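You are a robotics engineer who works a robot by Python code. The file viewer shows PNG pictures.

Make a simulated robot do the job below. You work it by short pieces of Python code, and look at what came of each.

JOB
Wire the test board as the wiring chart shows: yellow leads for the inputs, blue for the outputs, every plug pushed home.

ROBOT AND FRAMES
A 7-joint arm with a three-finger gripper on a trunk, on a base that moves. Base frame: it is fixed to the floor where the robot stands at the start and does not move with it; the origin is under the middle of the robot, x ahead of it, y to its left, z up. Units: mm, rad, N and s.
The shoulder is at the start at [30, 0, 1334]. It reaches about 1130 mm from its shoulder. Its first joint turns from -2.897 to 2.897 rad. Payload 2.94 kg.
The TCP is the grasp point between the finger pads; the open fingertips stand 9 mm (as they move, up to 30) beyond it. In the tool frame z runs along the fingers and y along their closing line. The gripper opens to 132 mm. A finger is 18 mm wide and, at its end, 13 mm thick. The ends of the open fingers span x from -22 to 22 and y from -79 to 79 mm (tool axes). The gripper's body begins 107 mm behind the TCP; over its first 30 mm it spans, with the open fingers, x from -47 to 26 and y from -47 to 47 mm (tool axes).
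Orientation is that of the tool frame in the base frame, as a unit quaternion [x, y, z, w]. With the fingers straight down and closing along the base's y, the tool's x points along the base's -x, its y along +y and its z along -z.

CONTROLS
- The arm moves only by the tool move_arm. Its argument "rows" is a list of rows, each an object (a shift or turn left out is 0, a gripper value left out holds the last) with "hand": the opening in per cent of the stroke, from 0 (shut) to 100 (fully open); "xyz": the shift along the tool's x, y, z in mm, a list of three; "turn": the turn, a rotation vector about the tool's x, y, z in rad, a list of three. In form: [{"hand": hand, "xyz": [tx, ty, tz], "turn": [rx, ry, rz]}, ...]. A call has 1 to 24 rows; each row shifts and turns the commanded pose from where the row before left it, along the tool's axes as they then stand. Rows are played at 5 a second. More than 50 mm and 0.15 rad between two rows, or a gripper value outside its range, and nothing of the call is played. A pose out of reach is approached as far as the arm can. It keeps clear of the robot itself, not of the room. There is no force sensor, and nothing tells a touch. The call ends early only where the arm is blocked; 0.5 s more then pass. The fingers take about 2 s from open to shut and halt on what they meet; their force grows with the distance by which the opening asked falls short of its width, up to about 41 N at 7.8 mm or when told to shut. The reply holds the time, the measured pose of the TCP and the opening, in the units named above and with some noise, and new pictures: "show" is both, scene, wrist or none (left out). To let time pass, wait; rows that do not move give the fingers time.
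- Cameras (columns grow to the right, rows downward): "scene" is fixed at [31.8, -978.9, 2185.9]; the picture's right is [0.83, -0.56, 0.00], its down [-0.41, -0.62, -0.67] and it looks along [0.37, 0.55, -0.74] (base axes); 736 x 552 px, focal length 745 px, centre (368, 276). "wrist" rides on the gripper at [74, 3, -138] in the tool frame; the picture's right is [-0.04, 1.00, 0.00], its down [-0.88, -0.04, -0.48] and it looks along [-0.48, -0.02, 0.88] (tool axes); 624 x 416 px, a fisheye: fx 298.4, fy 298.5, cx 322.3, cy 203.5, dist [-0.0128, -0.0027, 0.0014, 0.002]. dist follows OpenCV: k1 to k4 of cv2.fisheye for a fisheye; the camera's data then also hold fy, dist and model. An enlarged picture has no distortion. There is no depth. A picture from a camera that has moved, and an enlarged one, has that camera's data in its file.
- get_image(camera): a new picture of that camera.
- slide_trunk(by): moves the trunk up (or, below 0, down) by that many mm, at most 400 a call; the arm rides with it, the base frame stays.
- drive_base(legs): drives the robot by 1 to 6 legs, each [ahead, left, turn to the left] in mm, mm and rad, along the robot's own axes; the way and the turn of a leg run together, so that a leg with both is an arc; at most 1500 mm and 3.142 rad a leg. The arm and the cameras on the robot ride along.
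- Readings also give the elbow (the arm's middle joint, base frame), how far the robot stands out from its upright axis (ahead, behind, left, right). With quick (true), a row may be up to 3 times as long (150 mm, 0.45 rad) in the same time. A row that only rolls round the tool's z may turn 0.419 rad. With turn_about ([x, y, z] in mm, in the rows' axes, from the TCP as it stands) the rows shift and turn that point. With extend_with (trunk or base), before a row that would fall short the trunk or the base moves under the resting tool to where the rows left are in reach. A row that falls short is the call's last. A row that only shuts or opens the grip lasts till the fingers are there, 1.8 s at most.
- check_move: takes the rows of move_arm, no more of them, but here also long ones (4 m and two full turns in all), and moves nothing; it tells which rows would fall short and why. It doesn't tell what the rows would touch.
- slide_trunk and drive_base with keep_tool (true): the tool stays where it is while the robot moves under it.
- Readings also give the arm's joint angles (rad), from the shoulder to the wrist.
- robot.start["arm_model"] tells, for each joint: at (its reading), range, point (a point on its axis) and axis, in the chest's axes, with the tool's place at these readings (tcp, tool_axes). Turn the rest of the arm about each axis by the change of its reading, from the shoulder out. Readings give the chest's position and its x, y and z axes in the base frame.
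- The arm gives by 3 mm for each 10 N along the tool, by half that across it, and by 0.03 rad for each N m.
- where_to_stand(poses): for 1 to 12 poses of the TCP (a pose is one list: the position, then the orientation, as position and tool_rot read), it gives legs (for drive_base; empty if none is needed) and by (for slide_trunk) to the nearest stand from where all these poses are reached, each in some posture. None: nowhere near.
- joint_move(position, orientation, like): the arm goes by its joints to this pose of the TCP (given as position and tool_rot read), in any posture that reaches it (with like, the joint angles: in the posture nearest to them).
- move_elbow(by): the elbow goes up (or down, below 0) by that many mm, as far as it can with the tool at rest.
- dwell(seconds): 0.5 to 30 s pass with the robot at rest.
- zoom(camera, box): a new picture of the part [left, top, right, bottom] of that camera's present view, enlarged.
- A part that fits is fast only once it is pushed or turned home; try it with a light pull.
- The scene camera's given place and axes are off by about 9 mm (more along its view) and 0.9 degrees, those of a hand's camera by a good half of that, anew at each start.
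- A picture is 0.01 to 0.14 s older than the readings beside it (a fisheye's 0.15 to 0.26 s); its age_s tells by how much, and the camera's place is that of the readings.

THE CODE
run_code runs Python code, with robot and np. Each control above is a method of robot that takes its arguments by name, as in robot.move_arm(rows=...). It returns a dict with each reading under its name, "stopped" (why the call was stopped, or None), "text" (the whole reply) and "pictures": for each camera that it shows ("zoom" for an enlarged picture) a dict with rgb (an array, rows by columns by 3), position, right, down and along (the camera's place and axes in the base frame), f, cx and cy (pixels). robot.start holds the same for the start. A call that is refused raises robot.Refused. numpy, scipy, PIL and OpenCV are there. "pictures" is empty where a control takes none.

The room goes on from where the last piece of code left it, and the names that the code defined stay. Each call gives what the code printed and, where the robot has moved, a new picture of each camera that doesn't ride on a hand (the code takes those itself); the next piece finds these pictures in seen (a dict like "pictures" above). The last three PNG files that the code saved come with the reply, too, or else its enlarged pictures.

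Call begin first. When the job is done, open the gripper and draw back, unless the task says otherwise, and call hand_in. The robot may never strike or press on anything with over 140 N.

Request:
begin()

```text
The code runs in /workdir/runs/start0.
clock: 0.0
position: [450.7, -288.3, 1117.8]
tool_rot: [0.0, 1.0, 0.0, -0.001]
opening: 131.8
joint angles: [0.604, 0.145, 0.621, 1.709, 0.002, 0.663, -0.606]
elbow: [212.0, -125.6, 1686.3]
trunk travel left (down, up): [-398.0, 142.0]
robot x, y, heading: [-0.3, 0.6, -0.001]
stands out: [518.0, 270.0, 270.0, 377.0]
chest position: [5.8, -2.2, 1332.9]
chest axes: [[1.0, 0.0, -0.0036], [0.0, 1.0, 0.0012], [0.0036, -0.0012, 1.0]]
at 0 s; pictures: scene
```

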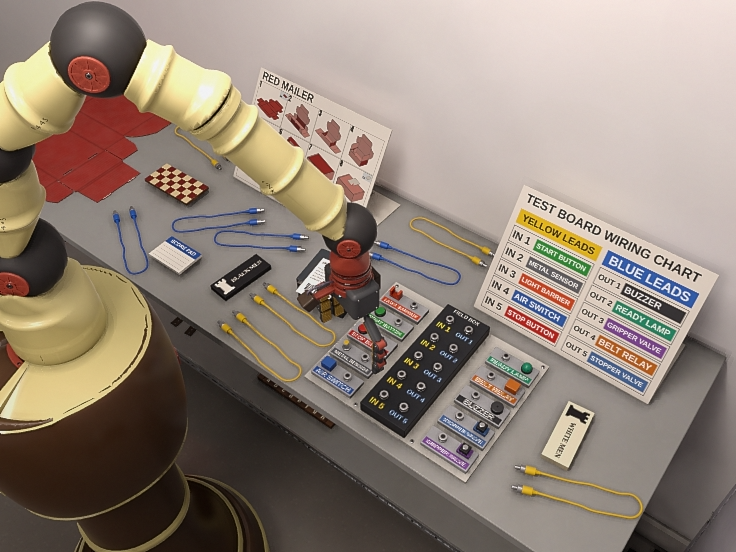

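```python
print({k:(v if k!='pictures' else None) for k,v in robot.start.items()})
from PIL import Image
def sv(p,n):
    Image.fromarray(p['rgb']).save(n)
r=robot.zoom(camera='scene',box=[460,170,730,410]); sv(r['pictures']['zoom'],'a.png')
r=robot.zoom(camera='scene',box=[290,270,570,490]); sv(r['pictures']['zoom'],'b.png')
r=robot.get_image(camera='wrist'); sv(r['pictures']['wrist'],'c.png')
print({k:v for k,v in r['pictures']['wrist'].items() if k!='rgb'})
```

```text
{'stopped': None, 'text': 'clock: 0.0\nposition: [450.7, -288.3, 1117.8]\ntool_rot: [0.0, 1.0, 0.0, -0.001]\nopening: 131.8\njoint angles: [0.604, 0.145, 0.621, 1.709, 0.002, 0.663, -0.606]\nelbow: [212.0, -125.6, 1686.3]\ntrunk travel left (down, up): [-398.0, 142.0]\nrobot x, y, heading: [-0.3, 0.6, -0.001]\nstands out: [518.0, 270.0, 270.0, 377.0]\nchest position: [5.8, -2.2, 1332.9]\nchest axes: [[1.0, 0.0, -0.0036], [0.0, 1.0, 0.0012], [0.0036, -0.0012, 1.0]]', 'clock': 0.0, 'position': [450.7, -288.3, 1117.8], 'tool_rot': [0.0, 1.0, 0.0, -0.001], 'opening': 131.8, 'joint angles': [0.604, 0.145, 0.621, 1.709, 0.002, 0.663, -0.606], 'elbow': [212.0, -125.6, 1686.3], 'trunk travel left (down, up)': [-398.0, 142.0], 'robot x, y, heading': [-0.3, 0.6, -0.001], 'stands out': [518.0, 270.0, 270.0, 377.0], 'chest position': [5.8, -2.2, 1332.9], 'chest axes': [[1.0, 0.0, -0.0036], [0.0, 1.0, 0.0012], [0.0036, -0.0012, 1.0]], 'pictures': None, 'arm_model': {'at': [0.60336, 0.14573, 0.62116, 1.7085, 0.00209, 0.6641, -0.60511], 'range': [[-2.86234, 2.86234], [-1.46608, 2.05949], [-0.45379, 1.65806], [0.03491, 2.56563], [-2.86234, 2.86234], [-2.00713, 2.00713], [-3.00197, 3.00197]], 'point': [[25.8, 1.4, -176.8], [25.1, 1.6, 1.2], [51.1, -16.6, 222.5], [203.0, -121.4, 355.4], [297.4, -186.4, 277.7], [441.1, -285.1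, 57.6], [441.5, -285.2, -12.4]], 'axis': [[0.0036, -0.0012, -1.0], [0.5674, 0.8234, 0.0011], [0.5674, 0.8234, 0.0011], [0.5674, 0.8234, 0.0011], [0.5118, -0.3517, -0.7838], [0.5688, 0.8225, 0.0024], [0.0063, -0.0014, -1.0]], 'slides': [False, False, False, False, False, False, False], 'tcp': [442.7, -285.5, -210.4], 'tool_axes': [[-1.0, 0.0, -0.0063], [0.0, 1.0, -0.0014], [0.0063, -0.0014, -1.0]]}}
{'position': array([ 377.1, -284.4, 1255.4]), 'right': array([0.0437, 0.9991, 0.0015]), 'down': array([ 0.8796, -0.0391,  0.4741]), 'along': array([ 0.4737, -0.0193, -0.8805]), 'f': 298.4, 'cx': 322.3, 'cy': 203.5, 'fy': 298.5, 'dist': array([-0.0128, -0.0027,  0.0014,  0.002 ]), 'model': 'fisheye', 'age_s': 0.192}
at 0 s; pictures: a.png, b.png, c.png
```

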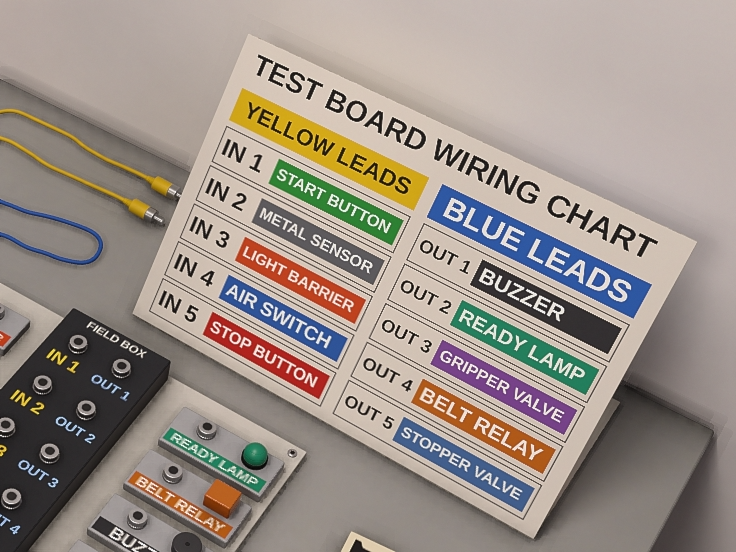

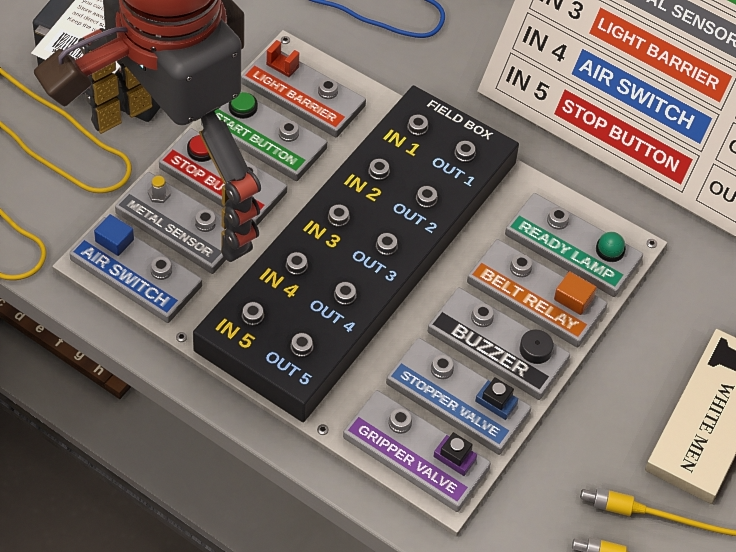

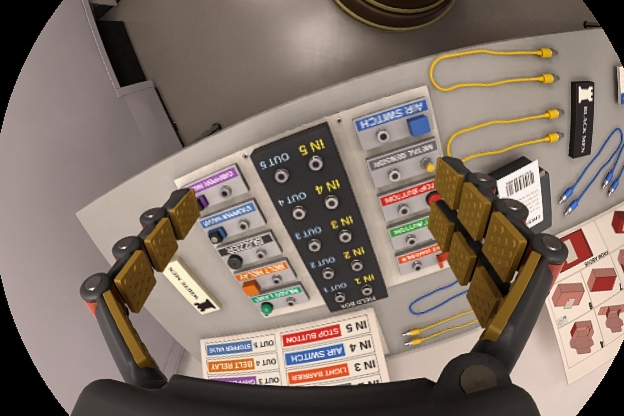

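```python
r=robot.zoom(camera='scene',box=[90,100,330,280]); sv(r['pictures']['zoom'],'a.png')
r=robot.zoom(camera='scene',box=[200,240,400,390]); sv(r['pictures']['zoom'],'b.png')
r=robot.zoom(camera='scene',box=[340,180,520,315]); sv(r['pictures']['zoom'],'c.png')
print({k:v for k,v in r['pictures']['zoom'].items() if k!='rgb'})
print({k:v for k,v in robot.start['pictures']['scene'].items() if k!='rgb'})
```

```text
{'position': array([  31.8, -978.9, 2185.9]), 'right': array([ 0.8303, -0.5574,  0.    ]), 'down': array([-0.4146, -0.6176, -0.6684]), 'along': array([ 0.3725,  0.5549, -0.7438]), 'f': 3047.5, 'cx': 114.5, 'cy': 392.5, 'age_s': 0.051}
{'position': array([  31.8, -978.9, 2185.9]), 'right': array([ 0.8303, -0.5574,  0.    ]), 'down': array([-0.4146, -0.6176, -0.6684]), 'along': array([ 0.3725,  0.5549, -0.7438]), 'f': 745.3, 'cx': 368.0, 'cy': 276.0, 'age_s': 0.051}
at 0 s; pictures: a.png, b.png, c.png
```

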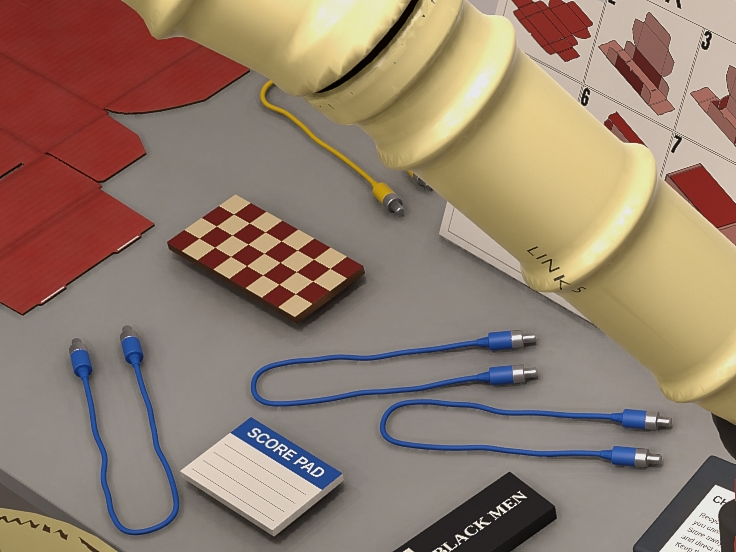

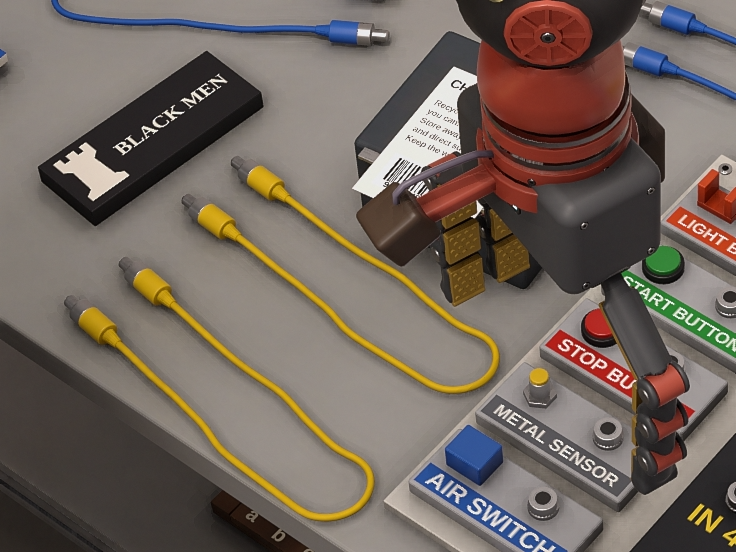

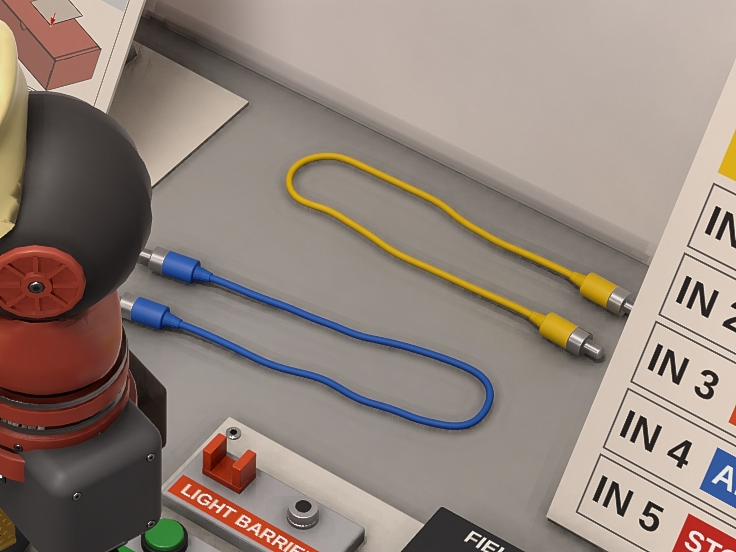

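```python
import time, os
print(os.getcwd(), os.cpu_count())
r=robot.zoom(camera='scene',box=[280,230,420,380]); sv(r['pictures']['zoom'],'a.png')
r=robot.zoom(camera='scene',box=[500,440,660,540]); sv(r['pictures']['zoom'],'b.png')
r=robot.zoom(camera='wrist',box=[400,0,624,260]); sv(r['pictures']['zoom'],'c.png')
print({k:v for k,v in r['pictures']['zoom'].items() if k!='rgb'}, r['pictures']['zoom']['rgb'].shape)
```

```text
/workdir/runs/start0 2
{'position': array([ 377.1, -284.4, 1255.4]), 'right': array([0.0437, 0.9991, 0.0015]), 'down': array([ 0.8796, -0.0391,  0.4741]), 'along': array([ 0.4737, -0.0193, -0.8805]), 'f': 253.8, 'cx': 79.6, 'cy': 544.0, 'age_s': 0.192} (624, 624, 3)
at 0 s; pictures: a.png, b.png, c.png
```

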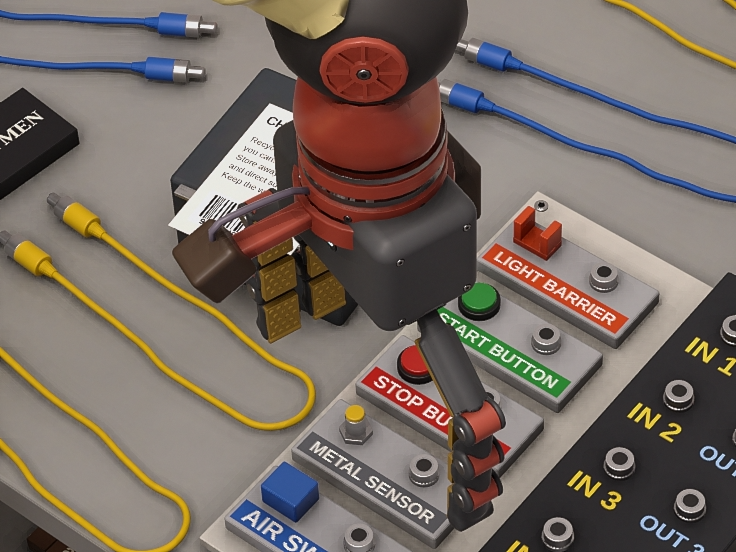

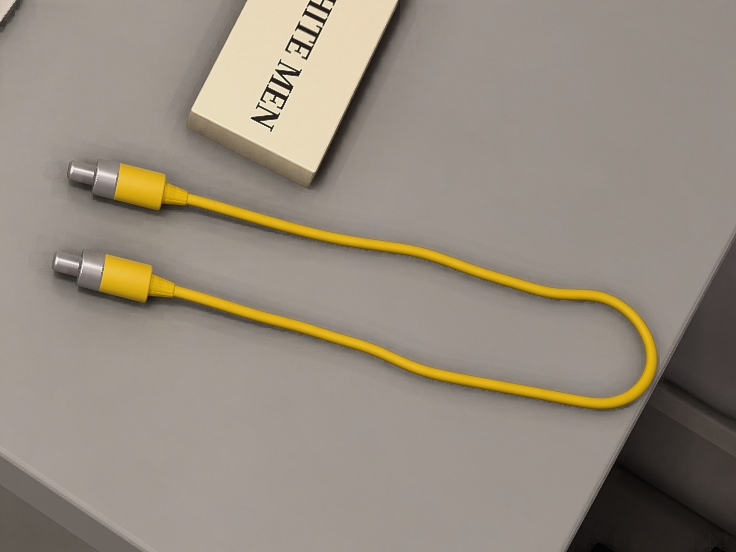

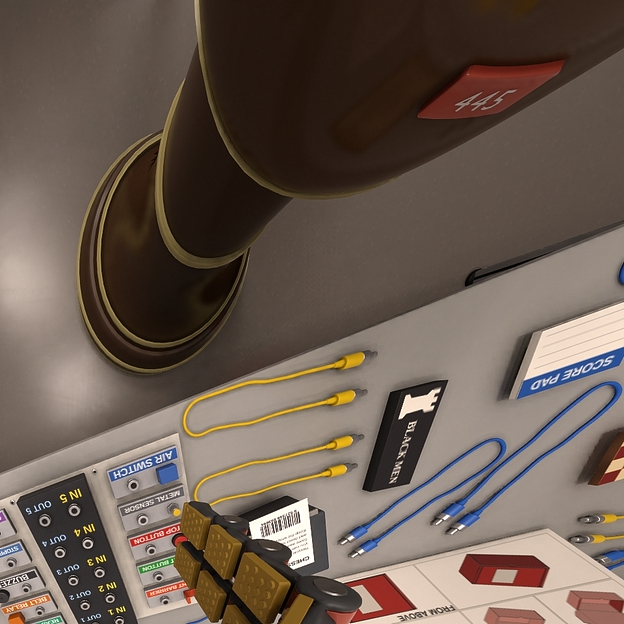

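```python
lib = r'''
import numpy as np, cv2, time, pickle
from PIL import Image, ImageDraw
from scipy.spatial.transform import Rotation as Rot
from scipy.optimize import least_squares
np.set_printoptions(precision=2, suppress=True, linewidth=150)
A=np.array
def U(v):
    v=np.asarray(v,float); return v/np.linalg.norm(v)
def sv(p,n):
    Image.fromarray(p['rgb'] if isinstance(p,dict) else p).save(n)
def camR(c):
    R=np.stack([c['right'],c['down'],c['along']],1).astype(float)
    u,s,vt=np.linalg.svd(R); return u@vt
def ray_cam(c,uv):
    uv=np.asarray(uv,float).reshape(-1,2)
    x=(uv[:,0]-c['cx'])/c['f']; y=(uv[:,1]-c['cy'])/c.get('fy',c['f'])
    if c.get('model')=='fisheye':
        k=c['dist']; td=np.hypot(x,y); t=td.copy()
        for i in range(10):
            t=td/(1+k[0]*t**2+k[1]*t**4+k[2]*t**6+k[3]*t**8)
        s=np.sin(t)/np.maximum(td,1e-12)
        d=np.stack([x*s,y*s,np.cos(t)],1)
    else:
        d=np.stack([x,y,np.ones_like(x)],1); d/=np.linalg.norm(d,axis=1)[:,None]
    return d
def proj_cam(c,X):
    X=np.asarray(X,float).reshape(-1,3)
    if c.get('model')=='fisheye':
        k=c['dist']; r=np.hypot(X[:,0],X[:,1]); t=np.arctan2(r,X[:,2])
        td=t*(1+k[0]*t**2+k[1]*t**4+k[2]*t**6+k[3]*t**8); s=td/np.maximum(r,1e-12)
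        x=X[:,0]*s; y=X[:,1]*s
    else:
        x=X[:,0]/X[:,2]; y=X[:,1]/X[:,2]
    return np.stack([x*c['f']+c['cx'],y*c.get('fy',c['f'])+c['cy']],1)
def ray(c,uv):
    return ray_cam(c,uv)@camR(c).T
def proj(c,X):
    X=np.asarray(X,float).reshape(-1,3)
    return proj_cam(c,(X-c['position'])@camR(c))
def onz(c,uv,z):
    d=ray(c,uv); p=np.asarray(c['position'],float)
    out=p+d*((z-p[2])/d[:,2])[:,None]
    return out[0] if len(out)==1 else out
def tri(obs):
    M=np.zeros((3,3)); b=np.zeros(3)
    for c,uv in obs:
        d=ray(c,uv)[0]; P=np.eye(3)-np.outer(d,d); M+=P; b+=P@c['position']
    X=np.linalg.solve(M,b)
    res=[float(np.linalg.norm(np.cross(X-c['position'],ray(c,uv)[0]))) for c,uv in obs]
    return X,np.round(res,2)
def pose(r):
    return A(r['position'],float), Rot.from_quat(r['tool_rot']).as_matrix()
'''
open('lib1.py','w').write(lib); exec(lib)
S0=robot.start['pictures']['scene']
W0=robot.get_image(camera='wrist')['pictures']['wrist']
for n,a,b in [('IN5',(385.5,394.5),(316,162)),('OUT5',(404.5,405.5),(282,176)),('IN1',(448.5,317),(367,290)),('grip',(442,437),(226,191))]:
    print(n,tri([(S0,a),(W0,b)]))
```

```text
IN5 (array([ 524.23, -298.61,  879.96]), array([7.97, 7.97]))
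OUT5 (array([ 539.3 , -345.29,  886.24]), array([7.51, 7.51]))
IN1 (array([ 757.61, -217.86,  886.29]), array([6.46, 6.46]))
grip (array([ 566.43, -436.88,  867.09]), array([7.34, 7.34]))
at 0 s; pictures: none, as the robot has not moved
```

```python
lib2 = r'''
class St: pass
def rd(n=1):
    ps=[];qs=[];o=[]
    for i in range(n):
        r=robot.get_image(camera='wrist') if False else robot.dwell(seconds=0.5)
        ps.append(r['position']); qs.append(r['tool_rot']); o.append(r['opening'])
    st.last=r
    return np.mean(ps,0), Rot.from_quat(qs).mean().as_matrix(), float(np.mean(o))
def mkrows(p0,R0,p1,R1,step=40,ang=0.12,hand=None,n=None):
    rv=Rot.from_matrix(R0.T@R1).as_rotvec()
    if n is None: n=int(max(1,np.ceil(np.linalg.norm(p1-p0)/step),np.ceil(np.linalg.norm(rv)/ang)))
    rows=[];R=R0.copy()
    for i in range(n):
        row={'xyz':[float(v) for v in R.T@((p1-p0)/n)],'turn':[float(v) for v in rv/n]}
        if hand is not None: row['hand']=float(hand)
        rows.append(row); R=R@Rot.from_rotvec(rv/n).as_matrix()
    return rows
def play(rows,**kw):
    r=None
    for i in range(0,len(rows),24):
        r=robot.move_arm(rows=rows[i:i+24],**kw); st.last=r
        if r['stopped']:
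            print('STOPPED',r['stopped']); st.p,st.R=pose(r); st.stopped=True; return r
        for row in rows[i:i+24]:
            st.p=st.p+st.R@A(row.get('xyz',[0,0,0]),float); st.R=st.R@Rot.from_rotvec(row.get('turn',[0,0,0])).as_matrix()
    st.stopped=False
    return r
def go(p=None,R=None,step=40,ang=0.12,hand=None,quiet=False,**kw):
    p=st.p.copy() if p is None else A(p,float); R=st.R.copy() if R is None else R
    r=play(mkrows(st.p,st.R,p,R,step,ang,hand),**kw)
    pm,Rm=pose(r)
    e=Rot.from_matrix(Rm@R.T).as_rotvec()
    if not quiet or np.linalg.norm(pm-p)>3: print('go',p,'err',pm-p,'rot err mrad',np.round(e*1000),'open',r['opening'],'q',r['joint angles'])
    return r
def grip(h,wait=1):
    r=robot.move_arm(rows=[{'hand':float(h)}]*wait); st.last=r
    return r['opening']
def Rz(a): return Rot.from_euler('z',a,degrees=True).as_matrix()
def Ry(a): return Rot.from_euler('y',a,degrees=True).as_matrix()
def Rx(a): return Rot.from_euler('x',a,degrees=True).as_matrix()
RD=np.diag([-1.,1,-1])
def TR(yaw,tilt,roll=0):
    # yaw: heading of tool -x (0 = base +x); tilt>0: fingers lean toward the heading (away from the camera side)
    return Rz(yaw)@Ry(-tilt)@Rx(roll)@RD
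def wimg(name=None):
    r=robot.get_image(camera='wrist'); c=r['pictures']['wrist']; c['tp'],c['tR']=pose(r); c['opening']=r['opening']; st.last=r
    if name: sv(c,name)
    return c
def zm(cam,box,name=None):
    r=robot.zoom(camera=cam,box=[int(round(v)) for v in box]); c=r['pictures']['zoom']
    if 'position' in r: c['tp'],c['tR']=pose(r)
    if name: sv(c,name)
    return c
'''
open('lib2.py','w').write(lib2); exec(lib2)
st=St()
for i in range(4):
    r=robot.dwell(seconds=0.5); print(r['position'],r['tool_rot'],r['opening'],r['joint angles'])
st.p,st.R,_=rd(4)
print(st.p,st.R)
print(TR(0,-28))
r=go([470,-300,1120],TR(15,-28))
print(r['text'])
c=wimg('a.png')
z=zm('wrist',[210,60,440,290],'b.png')
print({k:v for k,v in z.items() if k!='rgb'})
```

```text
[450.3, -288.2, 1118.7] [0.0, 1.0, 0.0, -0.001] 131.8 [0.604, 0.145, 0.621, 1.709, 0.002, 0.667, -0.606]
[450.4, -288.2, 1118.6] [0.0, 1.0, 0.0, -0.001] 131.8 [0.604, 0.145, 0.621, 1.709, 0.002, 0.667, -0.606]
[450.4, -288.2, 1118.6] [0.0, 1.0, 0.0, -0.001] 131.8 [0.604, 0.145, 0.621, 1.709, 0.002, 0.667, -0.606]
[450.4, -288.2, 1118.6] [0.0, 1.0, 0.0, -0.001] 131.8 [0.604, 0.145, 0.621, 1.709, 0.002, 0.667, -0.606]
[ 450.4 -288.2 1118.6] [[-1. -0. -0.]
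 [ 0.  1. -0.]
 [ 0.  0. -1.]]
[[-0.88  0.   -0.47]
 [ 0.    1.    0.  ]
 [ 0.47  0.   -0.88]]
go [ 470. -300. 1120.] err [-1.7  1.7 -0.7] rot err mrad [-3. -2. -1.] open 131.8 q [0.445, 0.44, 0.506, 1.44, -0.34, 1.155, -0.503]
clock: 6.4
position: [468.3, -298.3, 1119.3]
tool_rot: [-0.126, 0.962, -0.033, -0.239]
opening: 131.8
joint angles: [0.445, 0.44, 0.506, 1.44, -0.34, 1.155, -0.503]
elbow: [303.2, -129.4, 1632.0]
joints allow a turn about the tool's z of: [3.491, -2.443]
trunk travel left (down, up): [-398.0, 142.0]
robot x, y, heading: [-0.3, 0.6, -0.001]
stands out: [649.0, 270.0, 270.0, 380.0]
chest position: [6.2, -2.2, 1333.8]
chest axes: [[1.0, 0.0, -0.0044], [0.0, 1.0, 0.0011], [0.0044, -0.0011, 1.0]]
Traceback (most recent call last):
  File "code5", line 65, in <module>
    c=wimg('a.png')
KeyError: 'position'
at 6 s; pictures: scene
```

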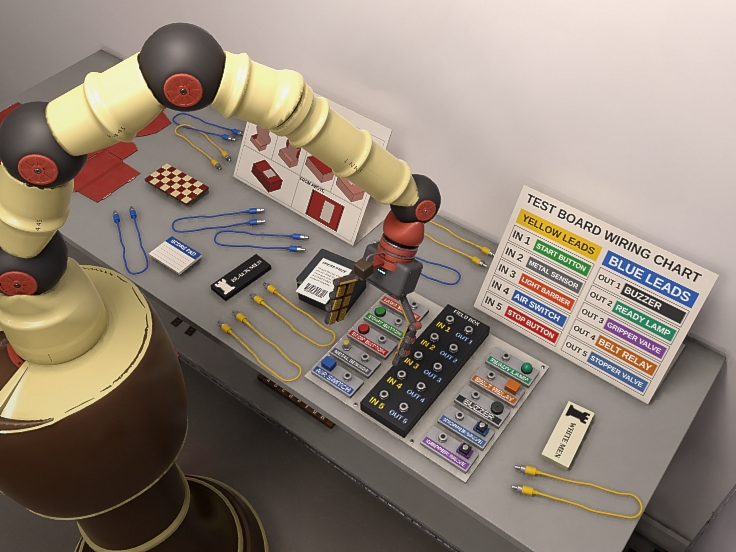

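```python
lib3 = r'''
def wimg(name=None):
    r=robot.get_image(camera='wrist'); c=r['pictures']['wrist']; c['tp'],c['tR']=pose(st.last); c['opening']=st.last['opening']
    if name: sv(c,name)
    return c
def zm(cam,box,name=None):
    r=robot.zoom(camera=cam,box=[int(round(v)) for v in box]); c=r['pictures']['zoom']
    c['tp'],c['tR']=pose(st.last); c['cam']=cam
    if name: sv(c,name)
    return c
'''
open('lib3.py','w').write(lib3); exec(lib3)
c=wimg('a.png')
print(c['tR'].T@(c['position']-c['tp']), c['tR'].T@camR(c))
z=zm('wrist',[210,60,440,290],'b.png')
print({k:v for k,v in z.items() if k!='rgb'})
print(robot.get_image(camera='wrist').keys())
```

```text
[  72.62    2.27 -140.34] [[-0.04 -0.88 -0.47]
 [ 1.   -0.04 -0.02]
 [-0.   -0.47  0.88]]
{'position': array([ 469.1, -295.2, 1277.3]), 'right': array([-0.22,  0.97, -0.02]), 'down': array([0.97, 0.22, 0.01]), 'along': array([ 0.01, -0.02, -1.  ]), 'f': 699.4, 'cx': 303.6, 'cy': 396.2, 'age_s': 0.198, 'tp': array([ 468.3, -298.3, 1119.3]), 'tR': array([[-0.85, -0.26, -0.45],
       [-0.23,  0.97, -0.12],
       [ 0.47, -0.  , -0.88]]), 'cam': 'wrist'}
dict_keys(['stopped', 'text', 'taken', 'pictures'])
at 6 s; pictures: a.png, b.png
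```

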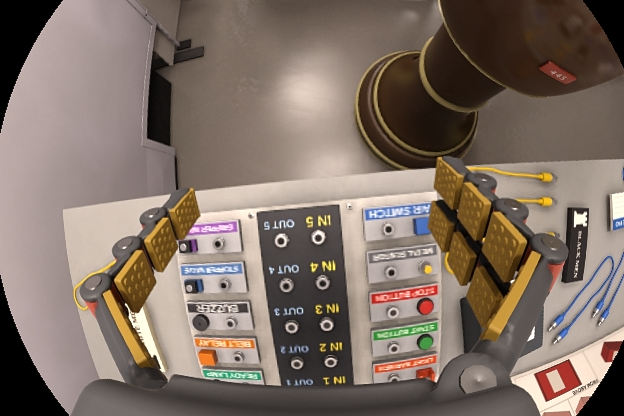

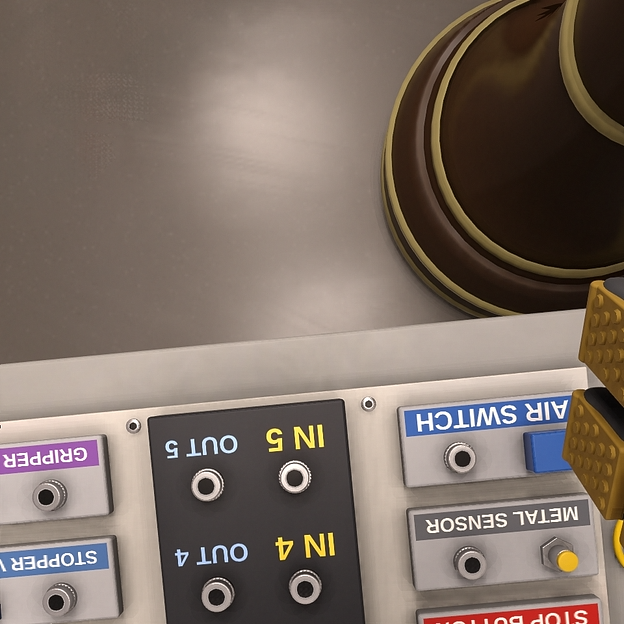

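```python
for i in range(2):
    p,R,o=rd(1); c=wimg()
    print(p, R.T@(c['position']-p), c['position'], st.last['tool_rot'])
S1=seen['scene'] if 'scene' in seen else S0
for n,uv in dict(chartBL=(473,316),chartBR=(646,403),mailBL=(234,176),mailBR=(354,246),tabFR=(598,545),tabBR=(726,356),tabF=(50,225),tabBL=(103,46),bFL=(305,377),bFR=(465,482),bBR=(549,365),bBL=(395,281)).items():
    print(n,onz(S0,uv,855))
print(tri([(S0,(526,185)),(S0,(526,186))]) if 0 else '')
for z in (1000,1050,1100,1150): print(z,onz(S0,(526,185),z),onz(S0,(719,275),z))
```

```text
[ 468.7 -298.4 1119.1] [  72.51    2.34 -140.4 ] [ 469.6 -295.2 1277.1] [-0.126, 0.962, -0.033, -0.239]
[ 468.8 -298.4 1120.6] [  73.25    3.39 -138.42] [ 467.9 -294.6 1277.2] [-0.126, 0.962, -0.033, -0.239]
chartBL [ 829.36 -222.29  855.  ]
chartBR [ 980.76 -603.72  855.  ]
mailBL [599.19 522.59 855.  ]
mailBR [725.38 116.84 855.  ]
tabFR [ 679.11 -762.7   855.  ]
tabBR [1217.89 -618.41  855.  ]
tabF [120.72 613.01 855.  ]
tabBL [ 539.97 1357.45  855.  ]
bFL [ 424.43 -152.12  855.  ]
bFR [ 556.37 -532.16  855.  ]
bBR [ 879.57 -420.11  855.  ]
bBL [742.9  -35.23 855.  ]

1000 [1104.76  -61.71 1000.  ] [1251.48 -510.79 1000.  ]
1050 [1059.52 -100.38 1050.  ] [1200.05 -530.52 1050.  ]
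1100 [1014.29 -139.05 1100.  ] [1148.63 -550.26 1100.  ]
1150 [ 969.05 -177.72 1150.  ] [1097.21 -570.   1150.  ]
at 7 s; pictures: scene
```

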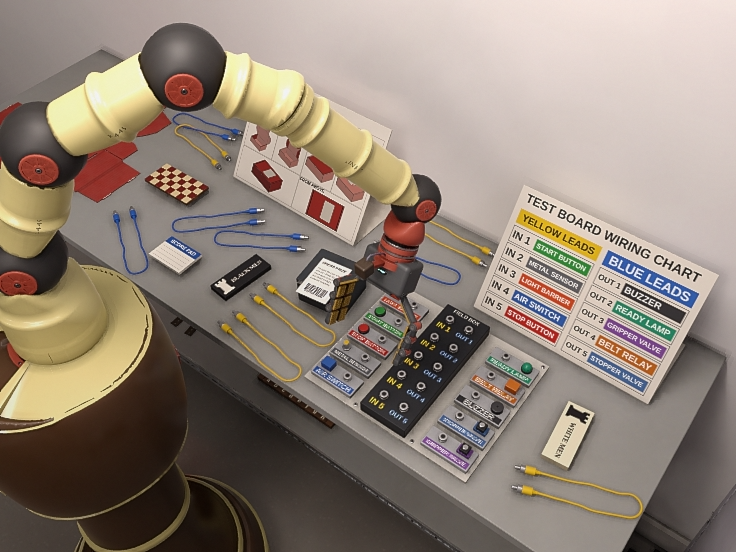

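```python
for i in range(8):
    p,R,o=rd(1); c=wimg()
    print(p, c['position'], np.round(c['along'],4).tolist(), st.last['tool_rot'], st.last['joint angles'], st.last['chest position'])
r=robot.move_arm(rows=[{'xyz':[0,0,0]}],show='wrist'); print(r['position'], r['pictures']['wrist']['position'], st.p)
```

```text
[ 468.7 -298.4 1120.6] [ 467.9 -294.6 1277.3] [0.0113, -0.022, -0.9997] [-0.126, 0.962, -0.033, -0.239] [0.445, 0.44, 0.506, 1.44, -0.34, 1.155, -0.503] [6.6, -2.3, 1333.8]
[ 468.7 -298.4 1120.6] [ 467.9 -294.6 1277.3] [0.0112, -0.022, -0.9997] [-0.126, 0.962, -0.033, -0.239] [0.445, 0.44, 0.506, 1.44, -0.34, 1.155, -0.503] [6.6, -2.3, 1333.8]
[ 468.7 -298.4 1120.6] [ 467.9 -294.6 1277.3] [0.0113, -0.022, -0.9997] [-0.126, 0.962, -0.033, -0.239] [0.445, 0.44, 0.506, 1.44, -0.34, 1.155, -0.503] [6.6, -2.3, 1333.8]
[ 468.7 -298.4 1120.6] [ 467.9 -294.6 1277.3] [0.0112, -0.022, -0.9997] [-0.126, 0.962, -0.033, -0.239] [0.445, 0.44, 0.506, 1.44, -0.34, 1.155, -0.503] [6.6, -2.3, 1333.8]
[ 468.7 -298.4 1120.6] [ 467.9 -294.6 1277.3] [0.0112, -0.022, -0.9997] [-0.126, 0.962, -0.033, -0.239] [0.445, 0.44, 0.506, 1.44, -0.34, 1.155, -0.503] [6.6, -2.3, 1333.8]
[ 468.7 -298.4 1120.6] [ 467.9 -294.6 1277.3] [0.0112, -0.022, -0.9997] [-0.126, 0.962, -0.033, -0.239] [0.445, 0.44, 0.506, 1.44, -0.34, 1.155, -0.503] [6.6, -2.3, 1333.8]
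[ 468.7 -298.4 1120.6] [ 467.9 -294.6 1277.3] [0.0112, -0.022, -0.9997] [-0.126, 0.962, -0.033, -0.239] [0.445, 0.44, 0.506, 1.44, -0.34, 1.155, -0.503] [6.6, -2.3, 1333.8]
[ 468.7 -298.4 1120.6] [ 467.9 -294.6 1277.3] [0.0112, -0.022, -0.9997] [-0.126, 0.962, -0.033, -0.239] [0.445, 0.44, 0.506, 1.44, -0.34, 1.155, -0.503] [6.6, -2.3, 1333.8]
[468.7, -298.4, 1120.6] [ 467.9 -294.6 1277.3] [ 470. -300. 1120.]
at 12 s; pictures: scene
```

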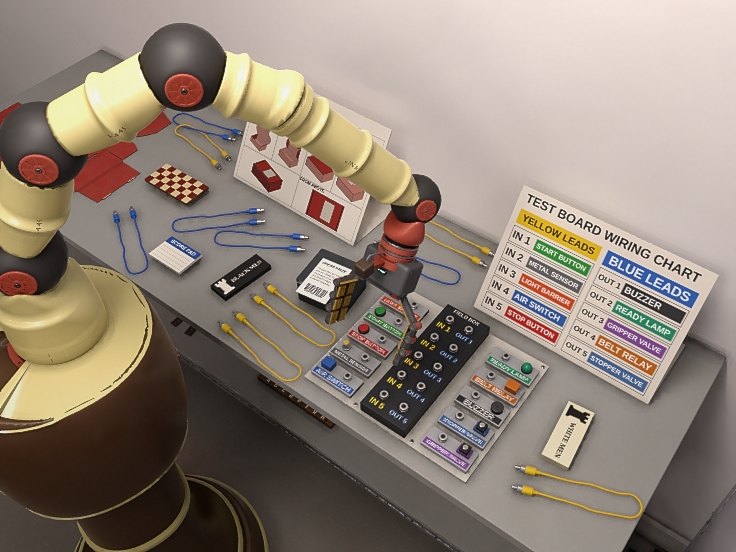

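```python
r=go([620,-300,1030],TR(19,-28)); rd(2)
c=wimg('a.png')
z=zm('wrist',[170,50,480,360],'b.png')
z2=zm('wrist',[280,170,380,270],'c.png')
views=[z]
print({k:v for k,v in z.items() if k!='rgb'})
```

```text
go [ 620. -300. 1030.] err [ 0.3 -0.4 -1.5] rot err mrad [2. 1. 1.] open 131.8 q [0.353, 0.902, 0.363, 0.988, -0.314, 1.286, -0.534]
{'position': array([ 618.7, -296.2, 1185.8]), 'right': array([-0.29,  0.96, -0.02]), 'down': array([0.96, 0.29, 0.01]), 'along': array([ 0.01, -0.02, -1.  ]), 'f': 481.1, 'cx': 304.9, 'cy': 308.1, 'age_s': 0.2, 'tp': array([ 620. , -300.1, 1028.4]), 'tR': array([[-0.83, -0.33, -0.44],
       [-0.29,  0.95, -0.15],
       [ 0.47, -0.  , -0.88]]), 'cam': 'wrist'}
at 15 s; pictures: scene, a.png, b.png, c.png
```

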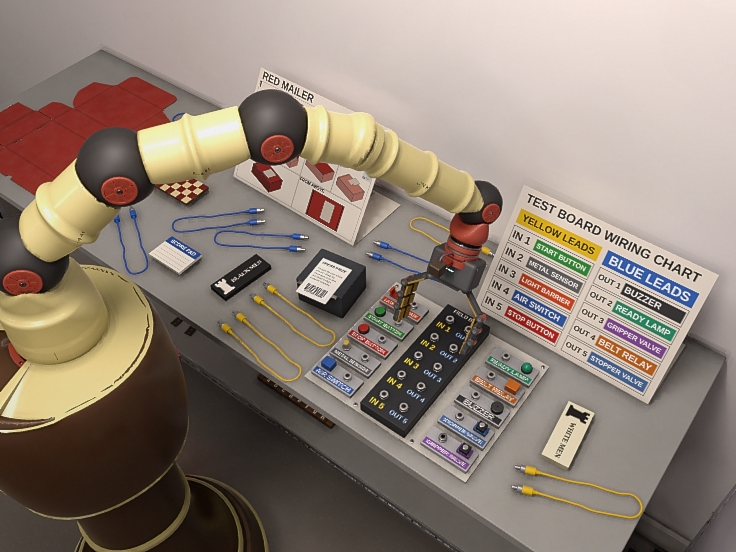

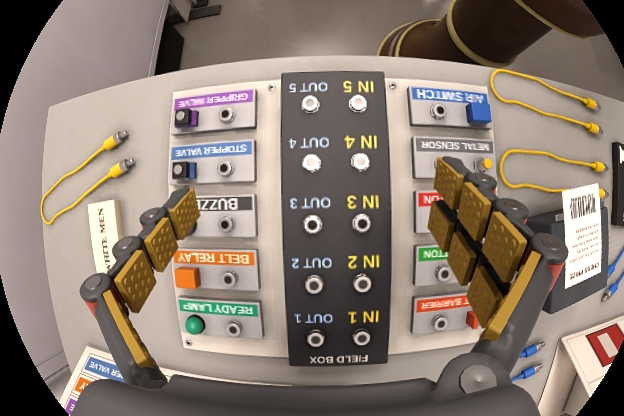

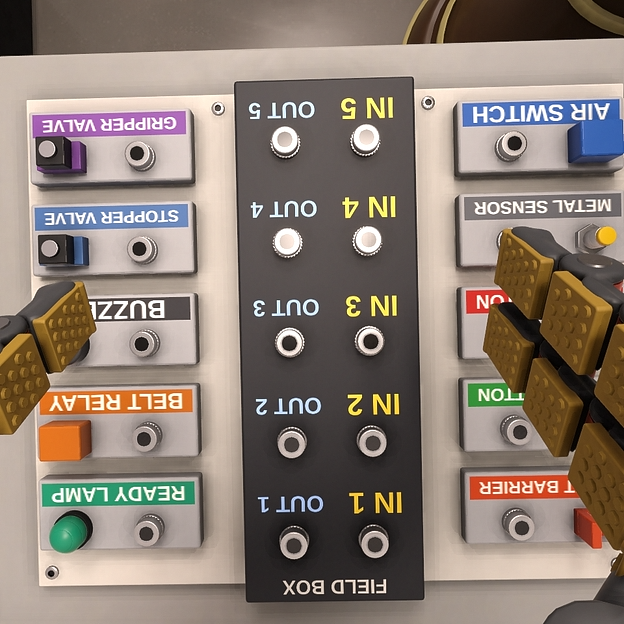

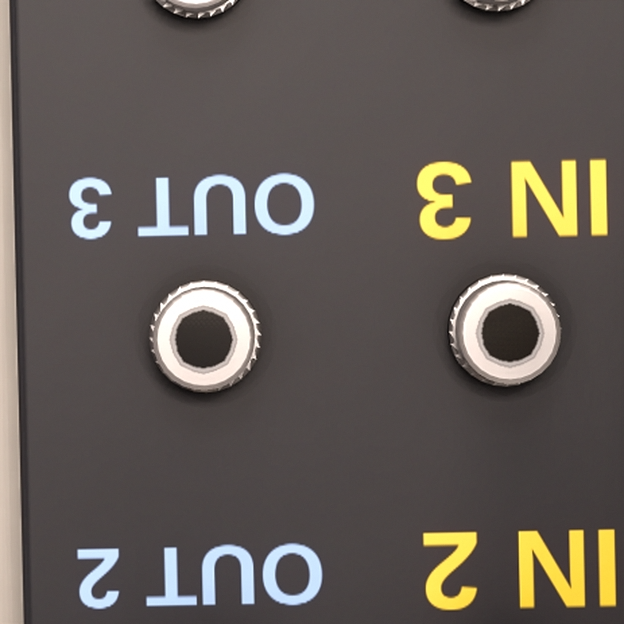

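```python
poses=[([600,-360,1020],TR(19,-28)),([640,-230,1020],TR(19,-20)),([600,-260,1030],TR(60,-15)),([600,-290,1010],TR(19,0)),([580,-300,1000],TR(-20,5)),([620,-330,1030],TR(-30,-25)),([560,-320,1000],TR(19,-10,15)),([560,-260,1000],TR(19,10,-15))]
for p,R in poses:
    go(p,R); rd(2)
    views.append(zm('wrist',[170,50,480,360]))
def sheet(ims,name,cols=3,size=416):
    rows=(len(ims)+cols-1)//cols
    S=Image.new('RGB',(cols*size,rows*size))
    for i,im in enumerate(ims):
        I=Image.fromarray(im['rgb'] if isinstance(im,dict) else im); I.thumbnail((size,size)); S.paste(I,((i%cols)*size,(i//cols)*size))
    S.save(name)
sheet(views,'a.png')
```

```text
go [ 600. -360. 1020.] err [-1.5 -0.4 -0.8] rot err mrad [-0.  1. -0.] open 131.8 q [0.436, 0.925, 0.36, 0.972, -0.349, 1.262, -0.597]
go [ 640. -230. 1020.] err [-0.5  0.9  0.5] rot err mrad [-7.  2.  4.] open 131.8 q [0.279, 0.798, 0.426, 1.093, -0.227, 1.119, -0.483]
go [ 600. -260. 1030.] err [-1.2  0.9  1.3] rot err mrad [ 1. -4. -1.] open 131.8 q [0.321, 0.553, 0.543, 1.363, -0.372, 0.763, -1.086]
go [ 600. -290. 1010.] err [-1.7  1.4  2.1] rot err mrad [ 4.  3. -2.] open 131.8 q [0.471, 0.574, 0.553, 1.339, 0.003, 0.672, -0.805]
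go [ 580. -300. 1000.] err [-1.9  0.1  1.3] rot err mrad [-3. -4. -3.] open 131.8 q [0.508, 0.506, 0.613, 1.426, 0.031, 0.503, -0.183]
go [ 620. -330. 1030.] err [-0.7  1.1  0.7] rot err mrad [6. 0. 0.] open 131.8 q [0.515, 1.007, 0.272, 0.89, 0.009, 1.405, 0.002]
go [ 560. -320. 1000.] err [ 0.8 -0.8  2.3] rot err mrad [-1. -4.  2.] open 131.8 q [0.56, 0.766, 0.449, 1.171, 0.04, 1.056, -0.895]
go [ 560. -260. 1000.] err [-0.4  0.2  0.9] rot err mrad [-4. -1.  2.] open 131.8 q [0.424, 0.271, 0.855, 1.548, -0.447, 0.171, -0.302]
at 37 s; pictures: scene, a.png
```

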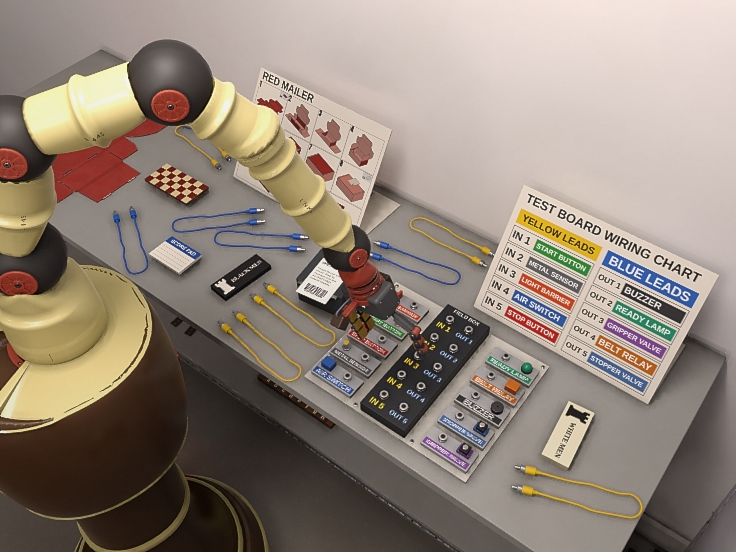

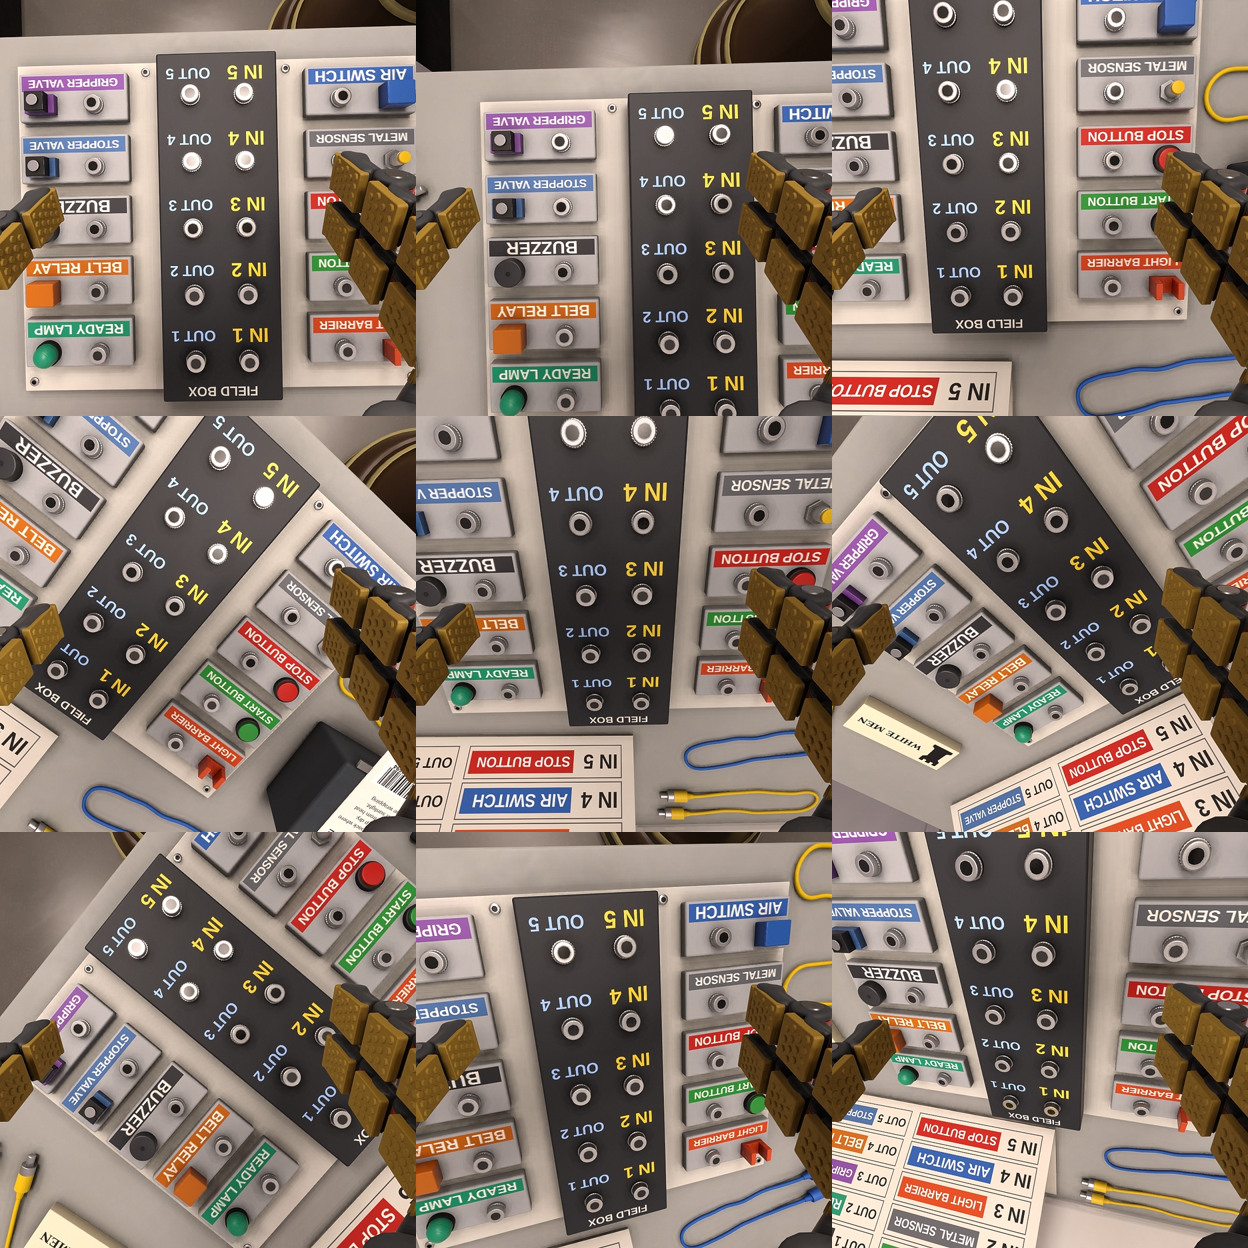

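```python
lib4=r'''
def ortho(c,ctr,half=15,res=0.2,yaw=0,halfy=None):
    # top view: image up = heading yaw, image left = +90 deg
    hy=half if halfy is None else halfy
    n=int(2*half/res); m=int(2*hy/res)
    a=(np.arange(n)-(n-1)/2)*res; b=(np.arange(m)-(m-1)/2)*res
    ex=Rz(yaw)@A([1.,0,0]); ey=Rz(yaw)@A([0,1.,0])
    X=A(ctr,float)[None,None]-b[:,None,None]*ex-a[None,:,None]*ey
    uv=proj(c,X.reshape(-1,3)).reshape(m,n,2).astype(np.float32)
    im=cv2.remap(c['rgb'],uv[...,0]-PIXOFF,uv[...,1]-PIXOFF,cv2.INTER_CUBIC)
    return im,X
PIXOFF=0.5
def findhole(c,ctr,half=16,res=0.2,r0=4.6,search=9):
    im,X=ortho(c,ctr,half,res)
    g=cv2.GaussianBlur(im.astype(np.float32).mean(2),(0,0),1.0)
    n=int(8/res); yy,xx=np.mgrid[-n:n+1,-n:n+1]*res; rr=np.hypot(xx,yy)
    k=((rr>r0+0.6)&(rr<r0+2.2)).astype(np.float32); k/=k.sum(); k2=((rr<r0-0.3)&(rr>r0-2)).astype(np.float32); k2/=k2.sum()
    lg=np.log(g.clip(0)+20)
    s=cv2.filter2D(lg,-1,k-k2)
    N=s.shape[0]; yy,xx=(np.mgrid[:N,:N]-(N-1)/2)*res
    s[np.hypot(xx,yy)>search]=-9
    i,j=np.unravel_index(s.argmax(),s.shape)
    w=(s-(s.max()*0.93)).clip(0); w[np.hypot(yy-yy[i,j],xx-xx[i,j])>1.5]=0
    P=(X*w[...,None]).sum((0,1))/max(w.sum(),1e-9)
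    return P,float(s.max()),im
'''
open('lib4.py','w').write(lib4); exec(lib4)
v=views[0]
px={'IN1':(374,541),'IN2':(372,441),'IN3':(370,341),'IN4':(367,240),'IN5':(365,140),'OUT1':(293,543),'OUT2':(291,443),'OUT3':(289,342),'OUT4':(287,242),'OUT5':(285,141),
'GRIP':(137,154),'STOPPER':(141,249),'BUZZ':(143,344),'BELT':(146,437),'READY':(149,532),'AIR':(513,146),'METAL':(515,240),'STOP':(516,335),'START':(517,430),'LIGHT':(519,525)}
SK={k:onz(v,uv,893 if k[:2] in('IN','OU') else 878) for k,uv in px.items()}
for k in SK: print(k,SK[k])
ims=[]
for k in ['IN2','OUT1','READY','BELT']:
    for v in views:
        P,s,im=findhole(v,SK[k]); ims.append(im); print(k,P-SK[k],round(s,2))
sheet(ims,'a.png',9,160)
```

```text
IN1 [ 745.43 -219.82  893.  ]
IN2 [ 687.47 -238.73  893.  ]
IN3 [ 629.63 -257.6   893.  ]
IN4 [ 571.51 -277.19  893.  ]
IN5 [ 513.93 -295.97  893.  ]
OUT1 [ 761.39 -266.54  893.  ]
OUT2 [ 703.21 -285.46  893.  ]
OUT3 [ 644.58 -304.52  893.  ]
OUT4 [ 586.66 -323.36  893.  ]
OUT5 [ 528.29 -342.33  893.  ]
GRIP [ 558.7  -433.64  878.  ]
STOPPER [ 616.41 -413.54  878.  ]
BUZZ [ 674.62 -394.65  878.  ]
BELT [ 731.52 -375.47  878.  ]
READY [ 789.78 -355.87  878.  ]
AIR [ 485.64 -205.19  878.  ]
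METAL [ 542.15 -186.57  878.  ]
STOP [ 599.57 -168.33  878.  ]
START [ 657.12 -150.05  878.  ]
LIGHT [ 714.6  -131.13  878.  ]
IN2 [1.24 1.04 0.  ] 0.9
IN2 [2.46 2.36 0.  ] 0.96
IN2 [-0.04 -1.03  0.  ] 1.16
IN2 [4.88 1.41 0.  ] 0.97
IN2 [3.7  1.13 0.  ] 1.04
IN2 [-1.11 -0.09  0.  ] 1.06
IN2 [-3.3   0.11  0.  ] 0.53
IN2 [4.5  0.84 0.  ] 1.06
IN2 [ 6.56 -1.47  0.  ] 1.11
OUT1 [1.61 1.07 0.  ] 1.0
OUT1 [3.05 2.41 0.  ] 0.52
OUT1 [ 0.56 -1.12  0.  ] 1.01
OUT1 [5.35 1.35 0.  ] 1.05
OUT1 [4.31 0.83 0.  ] 1.08
OUT1 [-0.76 -0.5   0.  ] 1.05
OUT1 [-2.93  0.07  0.  ] 1.03
OUT1 [4.71 0.74 0.  ] 1.05
OUT1 [ 8.16 -2.16  0.  ] 1.17
READY [ 1.74 -1.31  0.  ] 1.03
READY [ 2.87 -0.76  0.  ] 1.01
READY [ 0.6  -3.05  0.  ] 1.04
READY [-6.91  5.51  0.  ] 0.56
READY [ 2.69 -2.    0.  ] 1.04
READY [-3.26 -2.52  0.  ] 1.04
READY [-3.08 -2.48  0.  ] 1.02
READY [ 3.18 -2.24  0.  ] 0.99
READY [ 4.85 -4.83  0.  ] 1.06
BELT [ 1.75 -0.87  0.  ] 1.06
BELT [ 2.73 -0.27  0.  ] 0.97
BELT [-0.15 -3.24  0.  ] 0.33
BELT [ 4.73 -0.37  0.  ] 1.03
BELT [ 2.52 -1.34  0.  ] 1.06
BELT [-3.17 -1.81  0.  ] 1.07
BELT [-2.9  -1.95  0.  ] 0.99
BELT [ 3.34 -1.52  0.  ] 1.03
BELT [ 3.99 -4.21  0.  ] 1.04
at 37 s; pictures: a.png
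```

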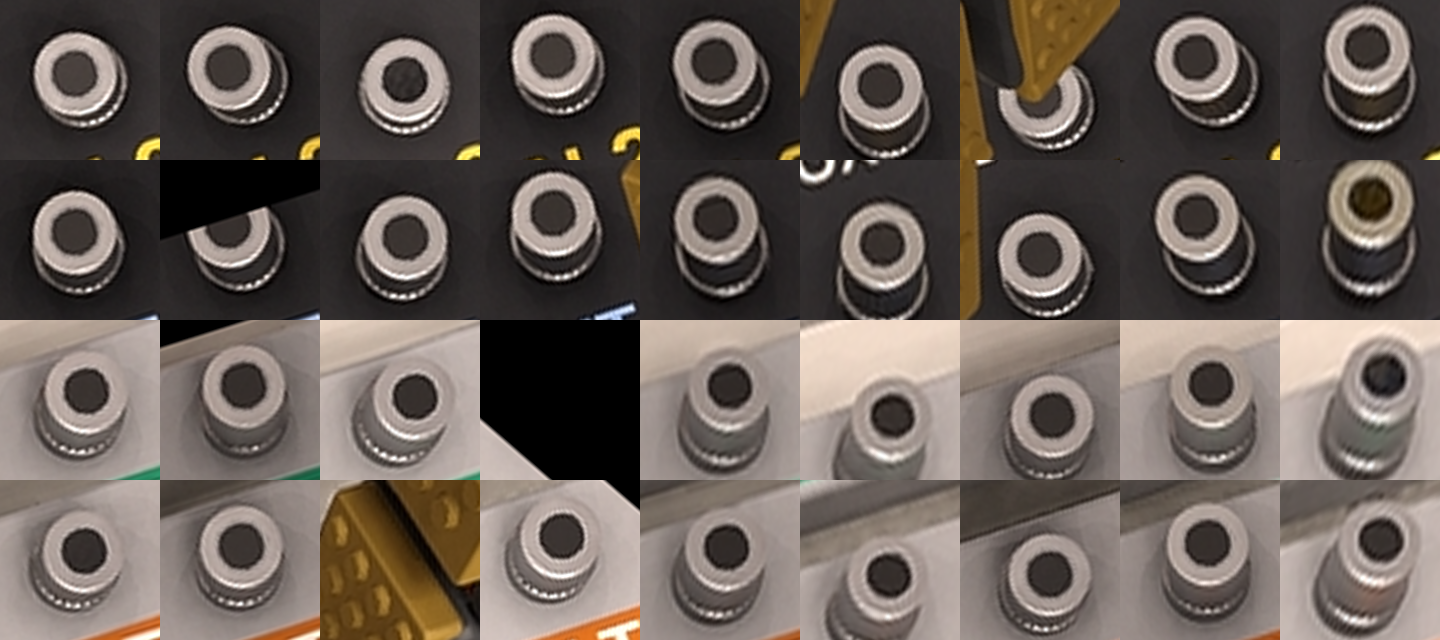

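```python
names=list(SK)
def corr(c,d):
    c2=dict(c); R=camR(c); c2['position']=c['position']+R@d[:3]; R2=R@Rot.from_rotvec(d[3:6]/1000).as_matrix()
    c2['right'],c2['down'],c2['along']=R2.T; return c2
def collect(vs,SK,search=9,thr=0.85):
    obs=[]
    for vi,v in enumerate(vs):
        for k in names:
            uv=proj(v,SK[k])[0]
            if not(15<uv[0]<v['rgb'].shape[1]-15 and 15<uv[1]<v['rgb'].shape[0]-15): continue
            P,s,im=findhole(v,SK[k],search=search)
            if s>thr: obs.append((vi,names.index(k),proj(v,P)[0]))
    return obs
obs=collect(views,SK); print(len(obs))
def BA(views,obs,SK,sp=0.7,sr=2.5):
    nv=len(views)
    def f(x):
        he=x[:6]; X=x[6:66].reshape(20,3); D=x[66:].reshape(nv,6); res=[]
        for vi in range(nv):
            c=corr(views[vi],he+D[vi]); o=[o for o in obs if o[0]==vi]
            res.append(((proj(c,X[[a[1] for a in o]])-A([a[2] for a in o]))/0.3).ravel())
        res.append((D/A([sp]*3+[sr]*3)).ravel()); res.append(he/A([5,5,5,10,10,10.]))
        return np.concatenate(res)
    x0=np.concatenate([np.zeros(6),A([SK[k] for k in names]).ravel(),np.zeros(nv*6)])
    s=least_squares(f,x0,loss='soft_l1')
    return s
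s=BA(views,obs,SK)
print('he',s.x[:6]); print(s.x[66:].reshape(-1,6)); print('rms px',np.sqrt(np.mean(s.fun[:2*len(obs)]**2))*0.3, np.median(abs(s.fun[:2*len(obs)]))*.3)
cov=np.linalg.inv(s.jac.T@s.jac); print('sd',np.sqrt(np.diag(cov))[:12])
X=s.x[6:66].reshape(20,3)
for k,x in zip(names,X): print(k,x, (Rz(-18)@x))
```

```text
138
he [ 3.96 -0.47  3.98  0.33  7.1  -6.21]
[[-0.52 -0.23  0.04 -0.96 -0.77  0.33]
 [-0.2   0.29  0.2   0.49 -0.32 -0.4 ]
 [-0.55  0.23  0.11 -0.88 -0.65  0.32]
 [ 0.37  0.51 -0.23 -0.63 -0.82  0.78]
 [-0.43 -0.7  -0.34  0.54  0.1  -0.34]
 [ 0.18  0.75  0.31 -0.74  1.47 -0.43]
 [ 0.95 -0.72  0.61  0.12  0.09 -0.01]
 [-0.04 -1.2  -0.5   1.52  0.63 -0.06]
 [ 0.56  0.49 -0.08  0.67  0.79 -0.5 ]]
rms px 0.034163803307586796 0.019421377855110226
sd [0.89 0.83 2.07 2.25 2.15 3.13 1.4  1.31 1.45 1.03 1.15 1.38]
IN1 [ 741.24 -215.24  897.81] [ 638.45 -433.76  897.81]
IN2 [ 684.27 -234.28  897.85] [ 578.38 -434.26  897.85]
IN3 [ 627.29 -253.33  897.8 ] [ 518.31 -434.77  897.8 ]
IN4 [ 570.27 -272.37  897.85] [ 458.19 -435.26  897.85]
IN5 [ 513.33 -291.43  897.74] [ 398.15 -435.8   897.74]
OUT1 [ 756.47 -260.82  897.73] [ 638.85 -481.81  897.73]
OUT2 [ 699.51 -279.86  897.7 ] [ 578.79 -482.33  897.7 ]
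OUT3 [ 642.52 -298.91  897.74] [ 518.7  -482.83  897.74]
OUT4 [ 585.53 -317.96  897.69] [ 458.62 -483.34  897.69]
OUT5 [ 528.52 -337.    897.71] [ 398.52 -483.83  897.71]
GRIP [ 558.36 -426.33  879.61] [ 399.29 -578.    879.61]
STOPPER [ 615.36 -407.25  879.65] [ 459.39 -577.47  879.65]
BUZZ [ 672.35 -388.19  879.65] [ 519.49 -576.96  879.65]
BELT [ 729.35 -369.13  879.63] [ 579.58 -576.45  879.63]
READY [ 786.33 -350.08  879.63] [ 639.66 -575.94  879.63]
AIR [ 483.48 -202.17  879.86] [ 397.35 -341.68  879.86]
METAL [ 540.48 -183.11  879.88] [ 457.44 -341.17  879.88]
STOP [ 597.43 -164.09  879.92] [ 517.48 -340.68  879.92]
START [ 654.43 -145.01  879.83] [ 577.59 -340.15  879.83]
LIGHT [ 711.41 -125.97  879.77] [ 637.67 -339.65  879.77]
at 37 s; pictures: none, as the robot has not moved
```

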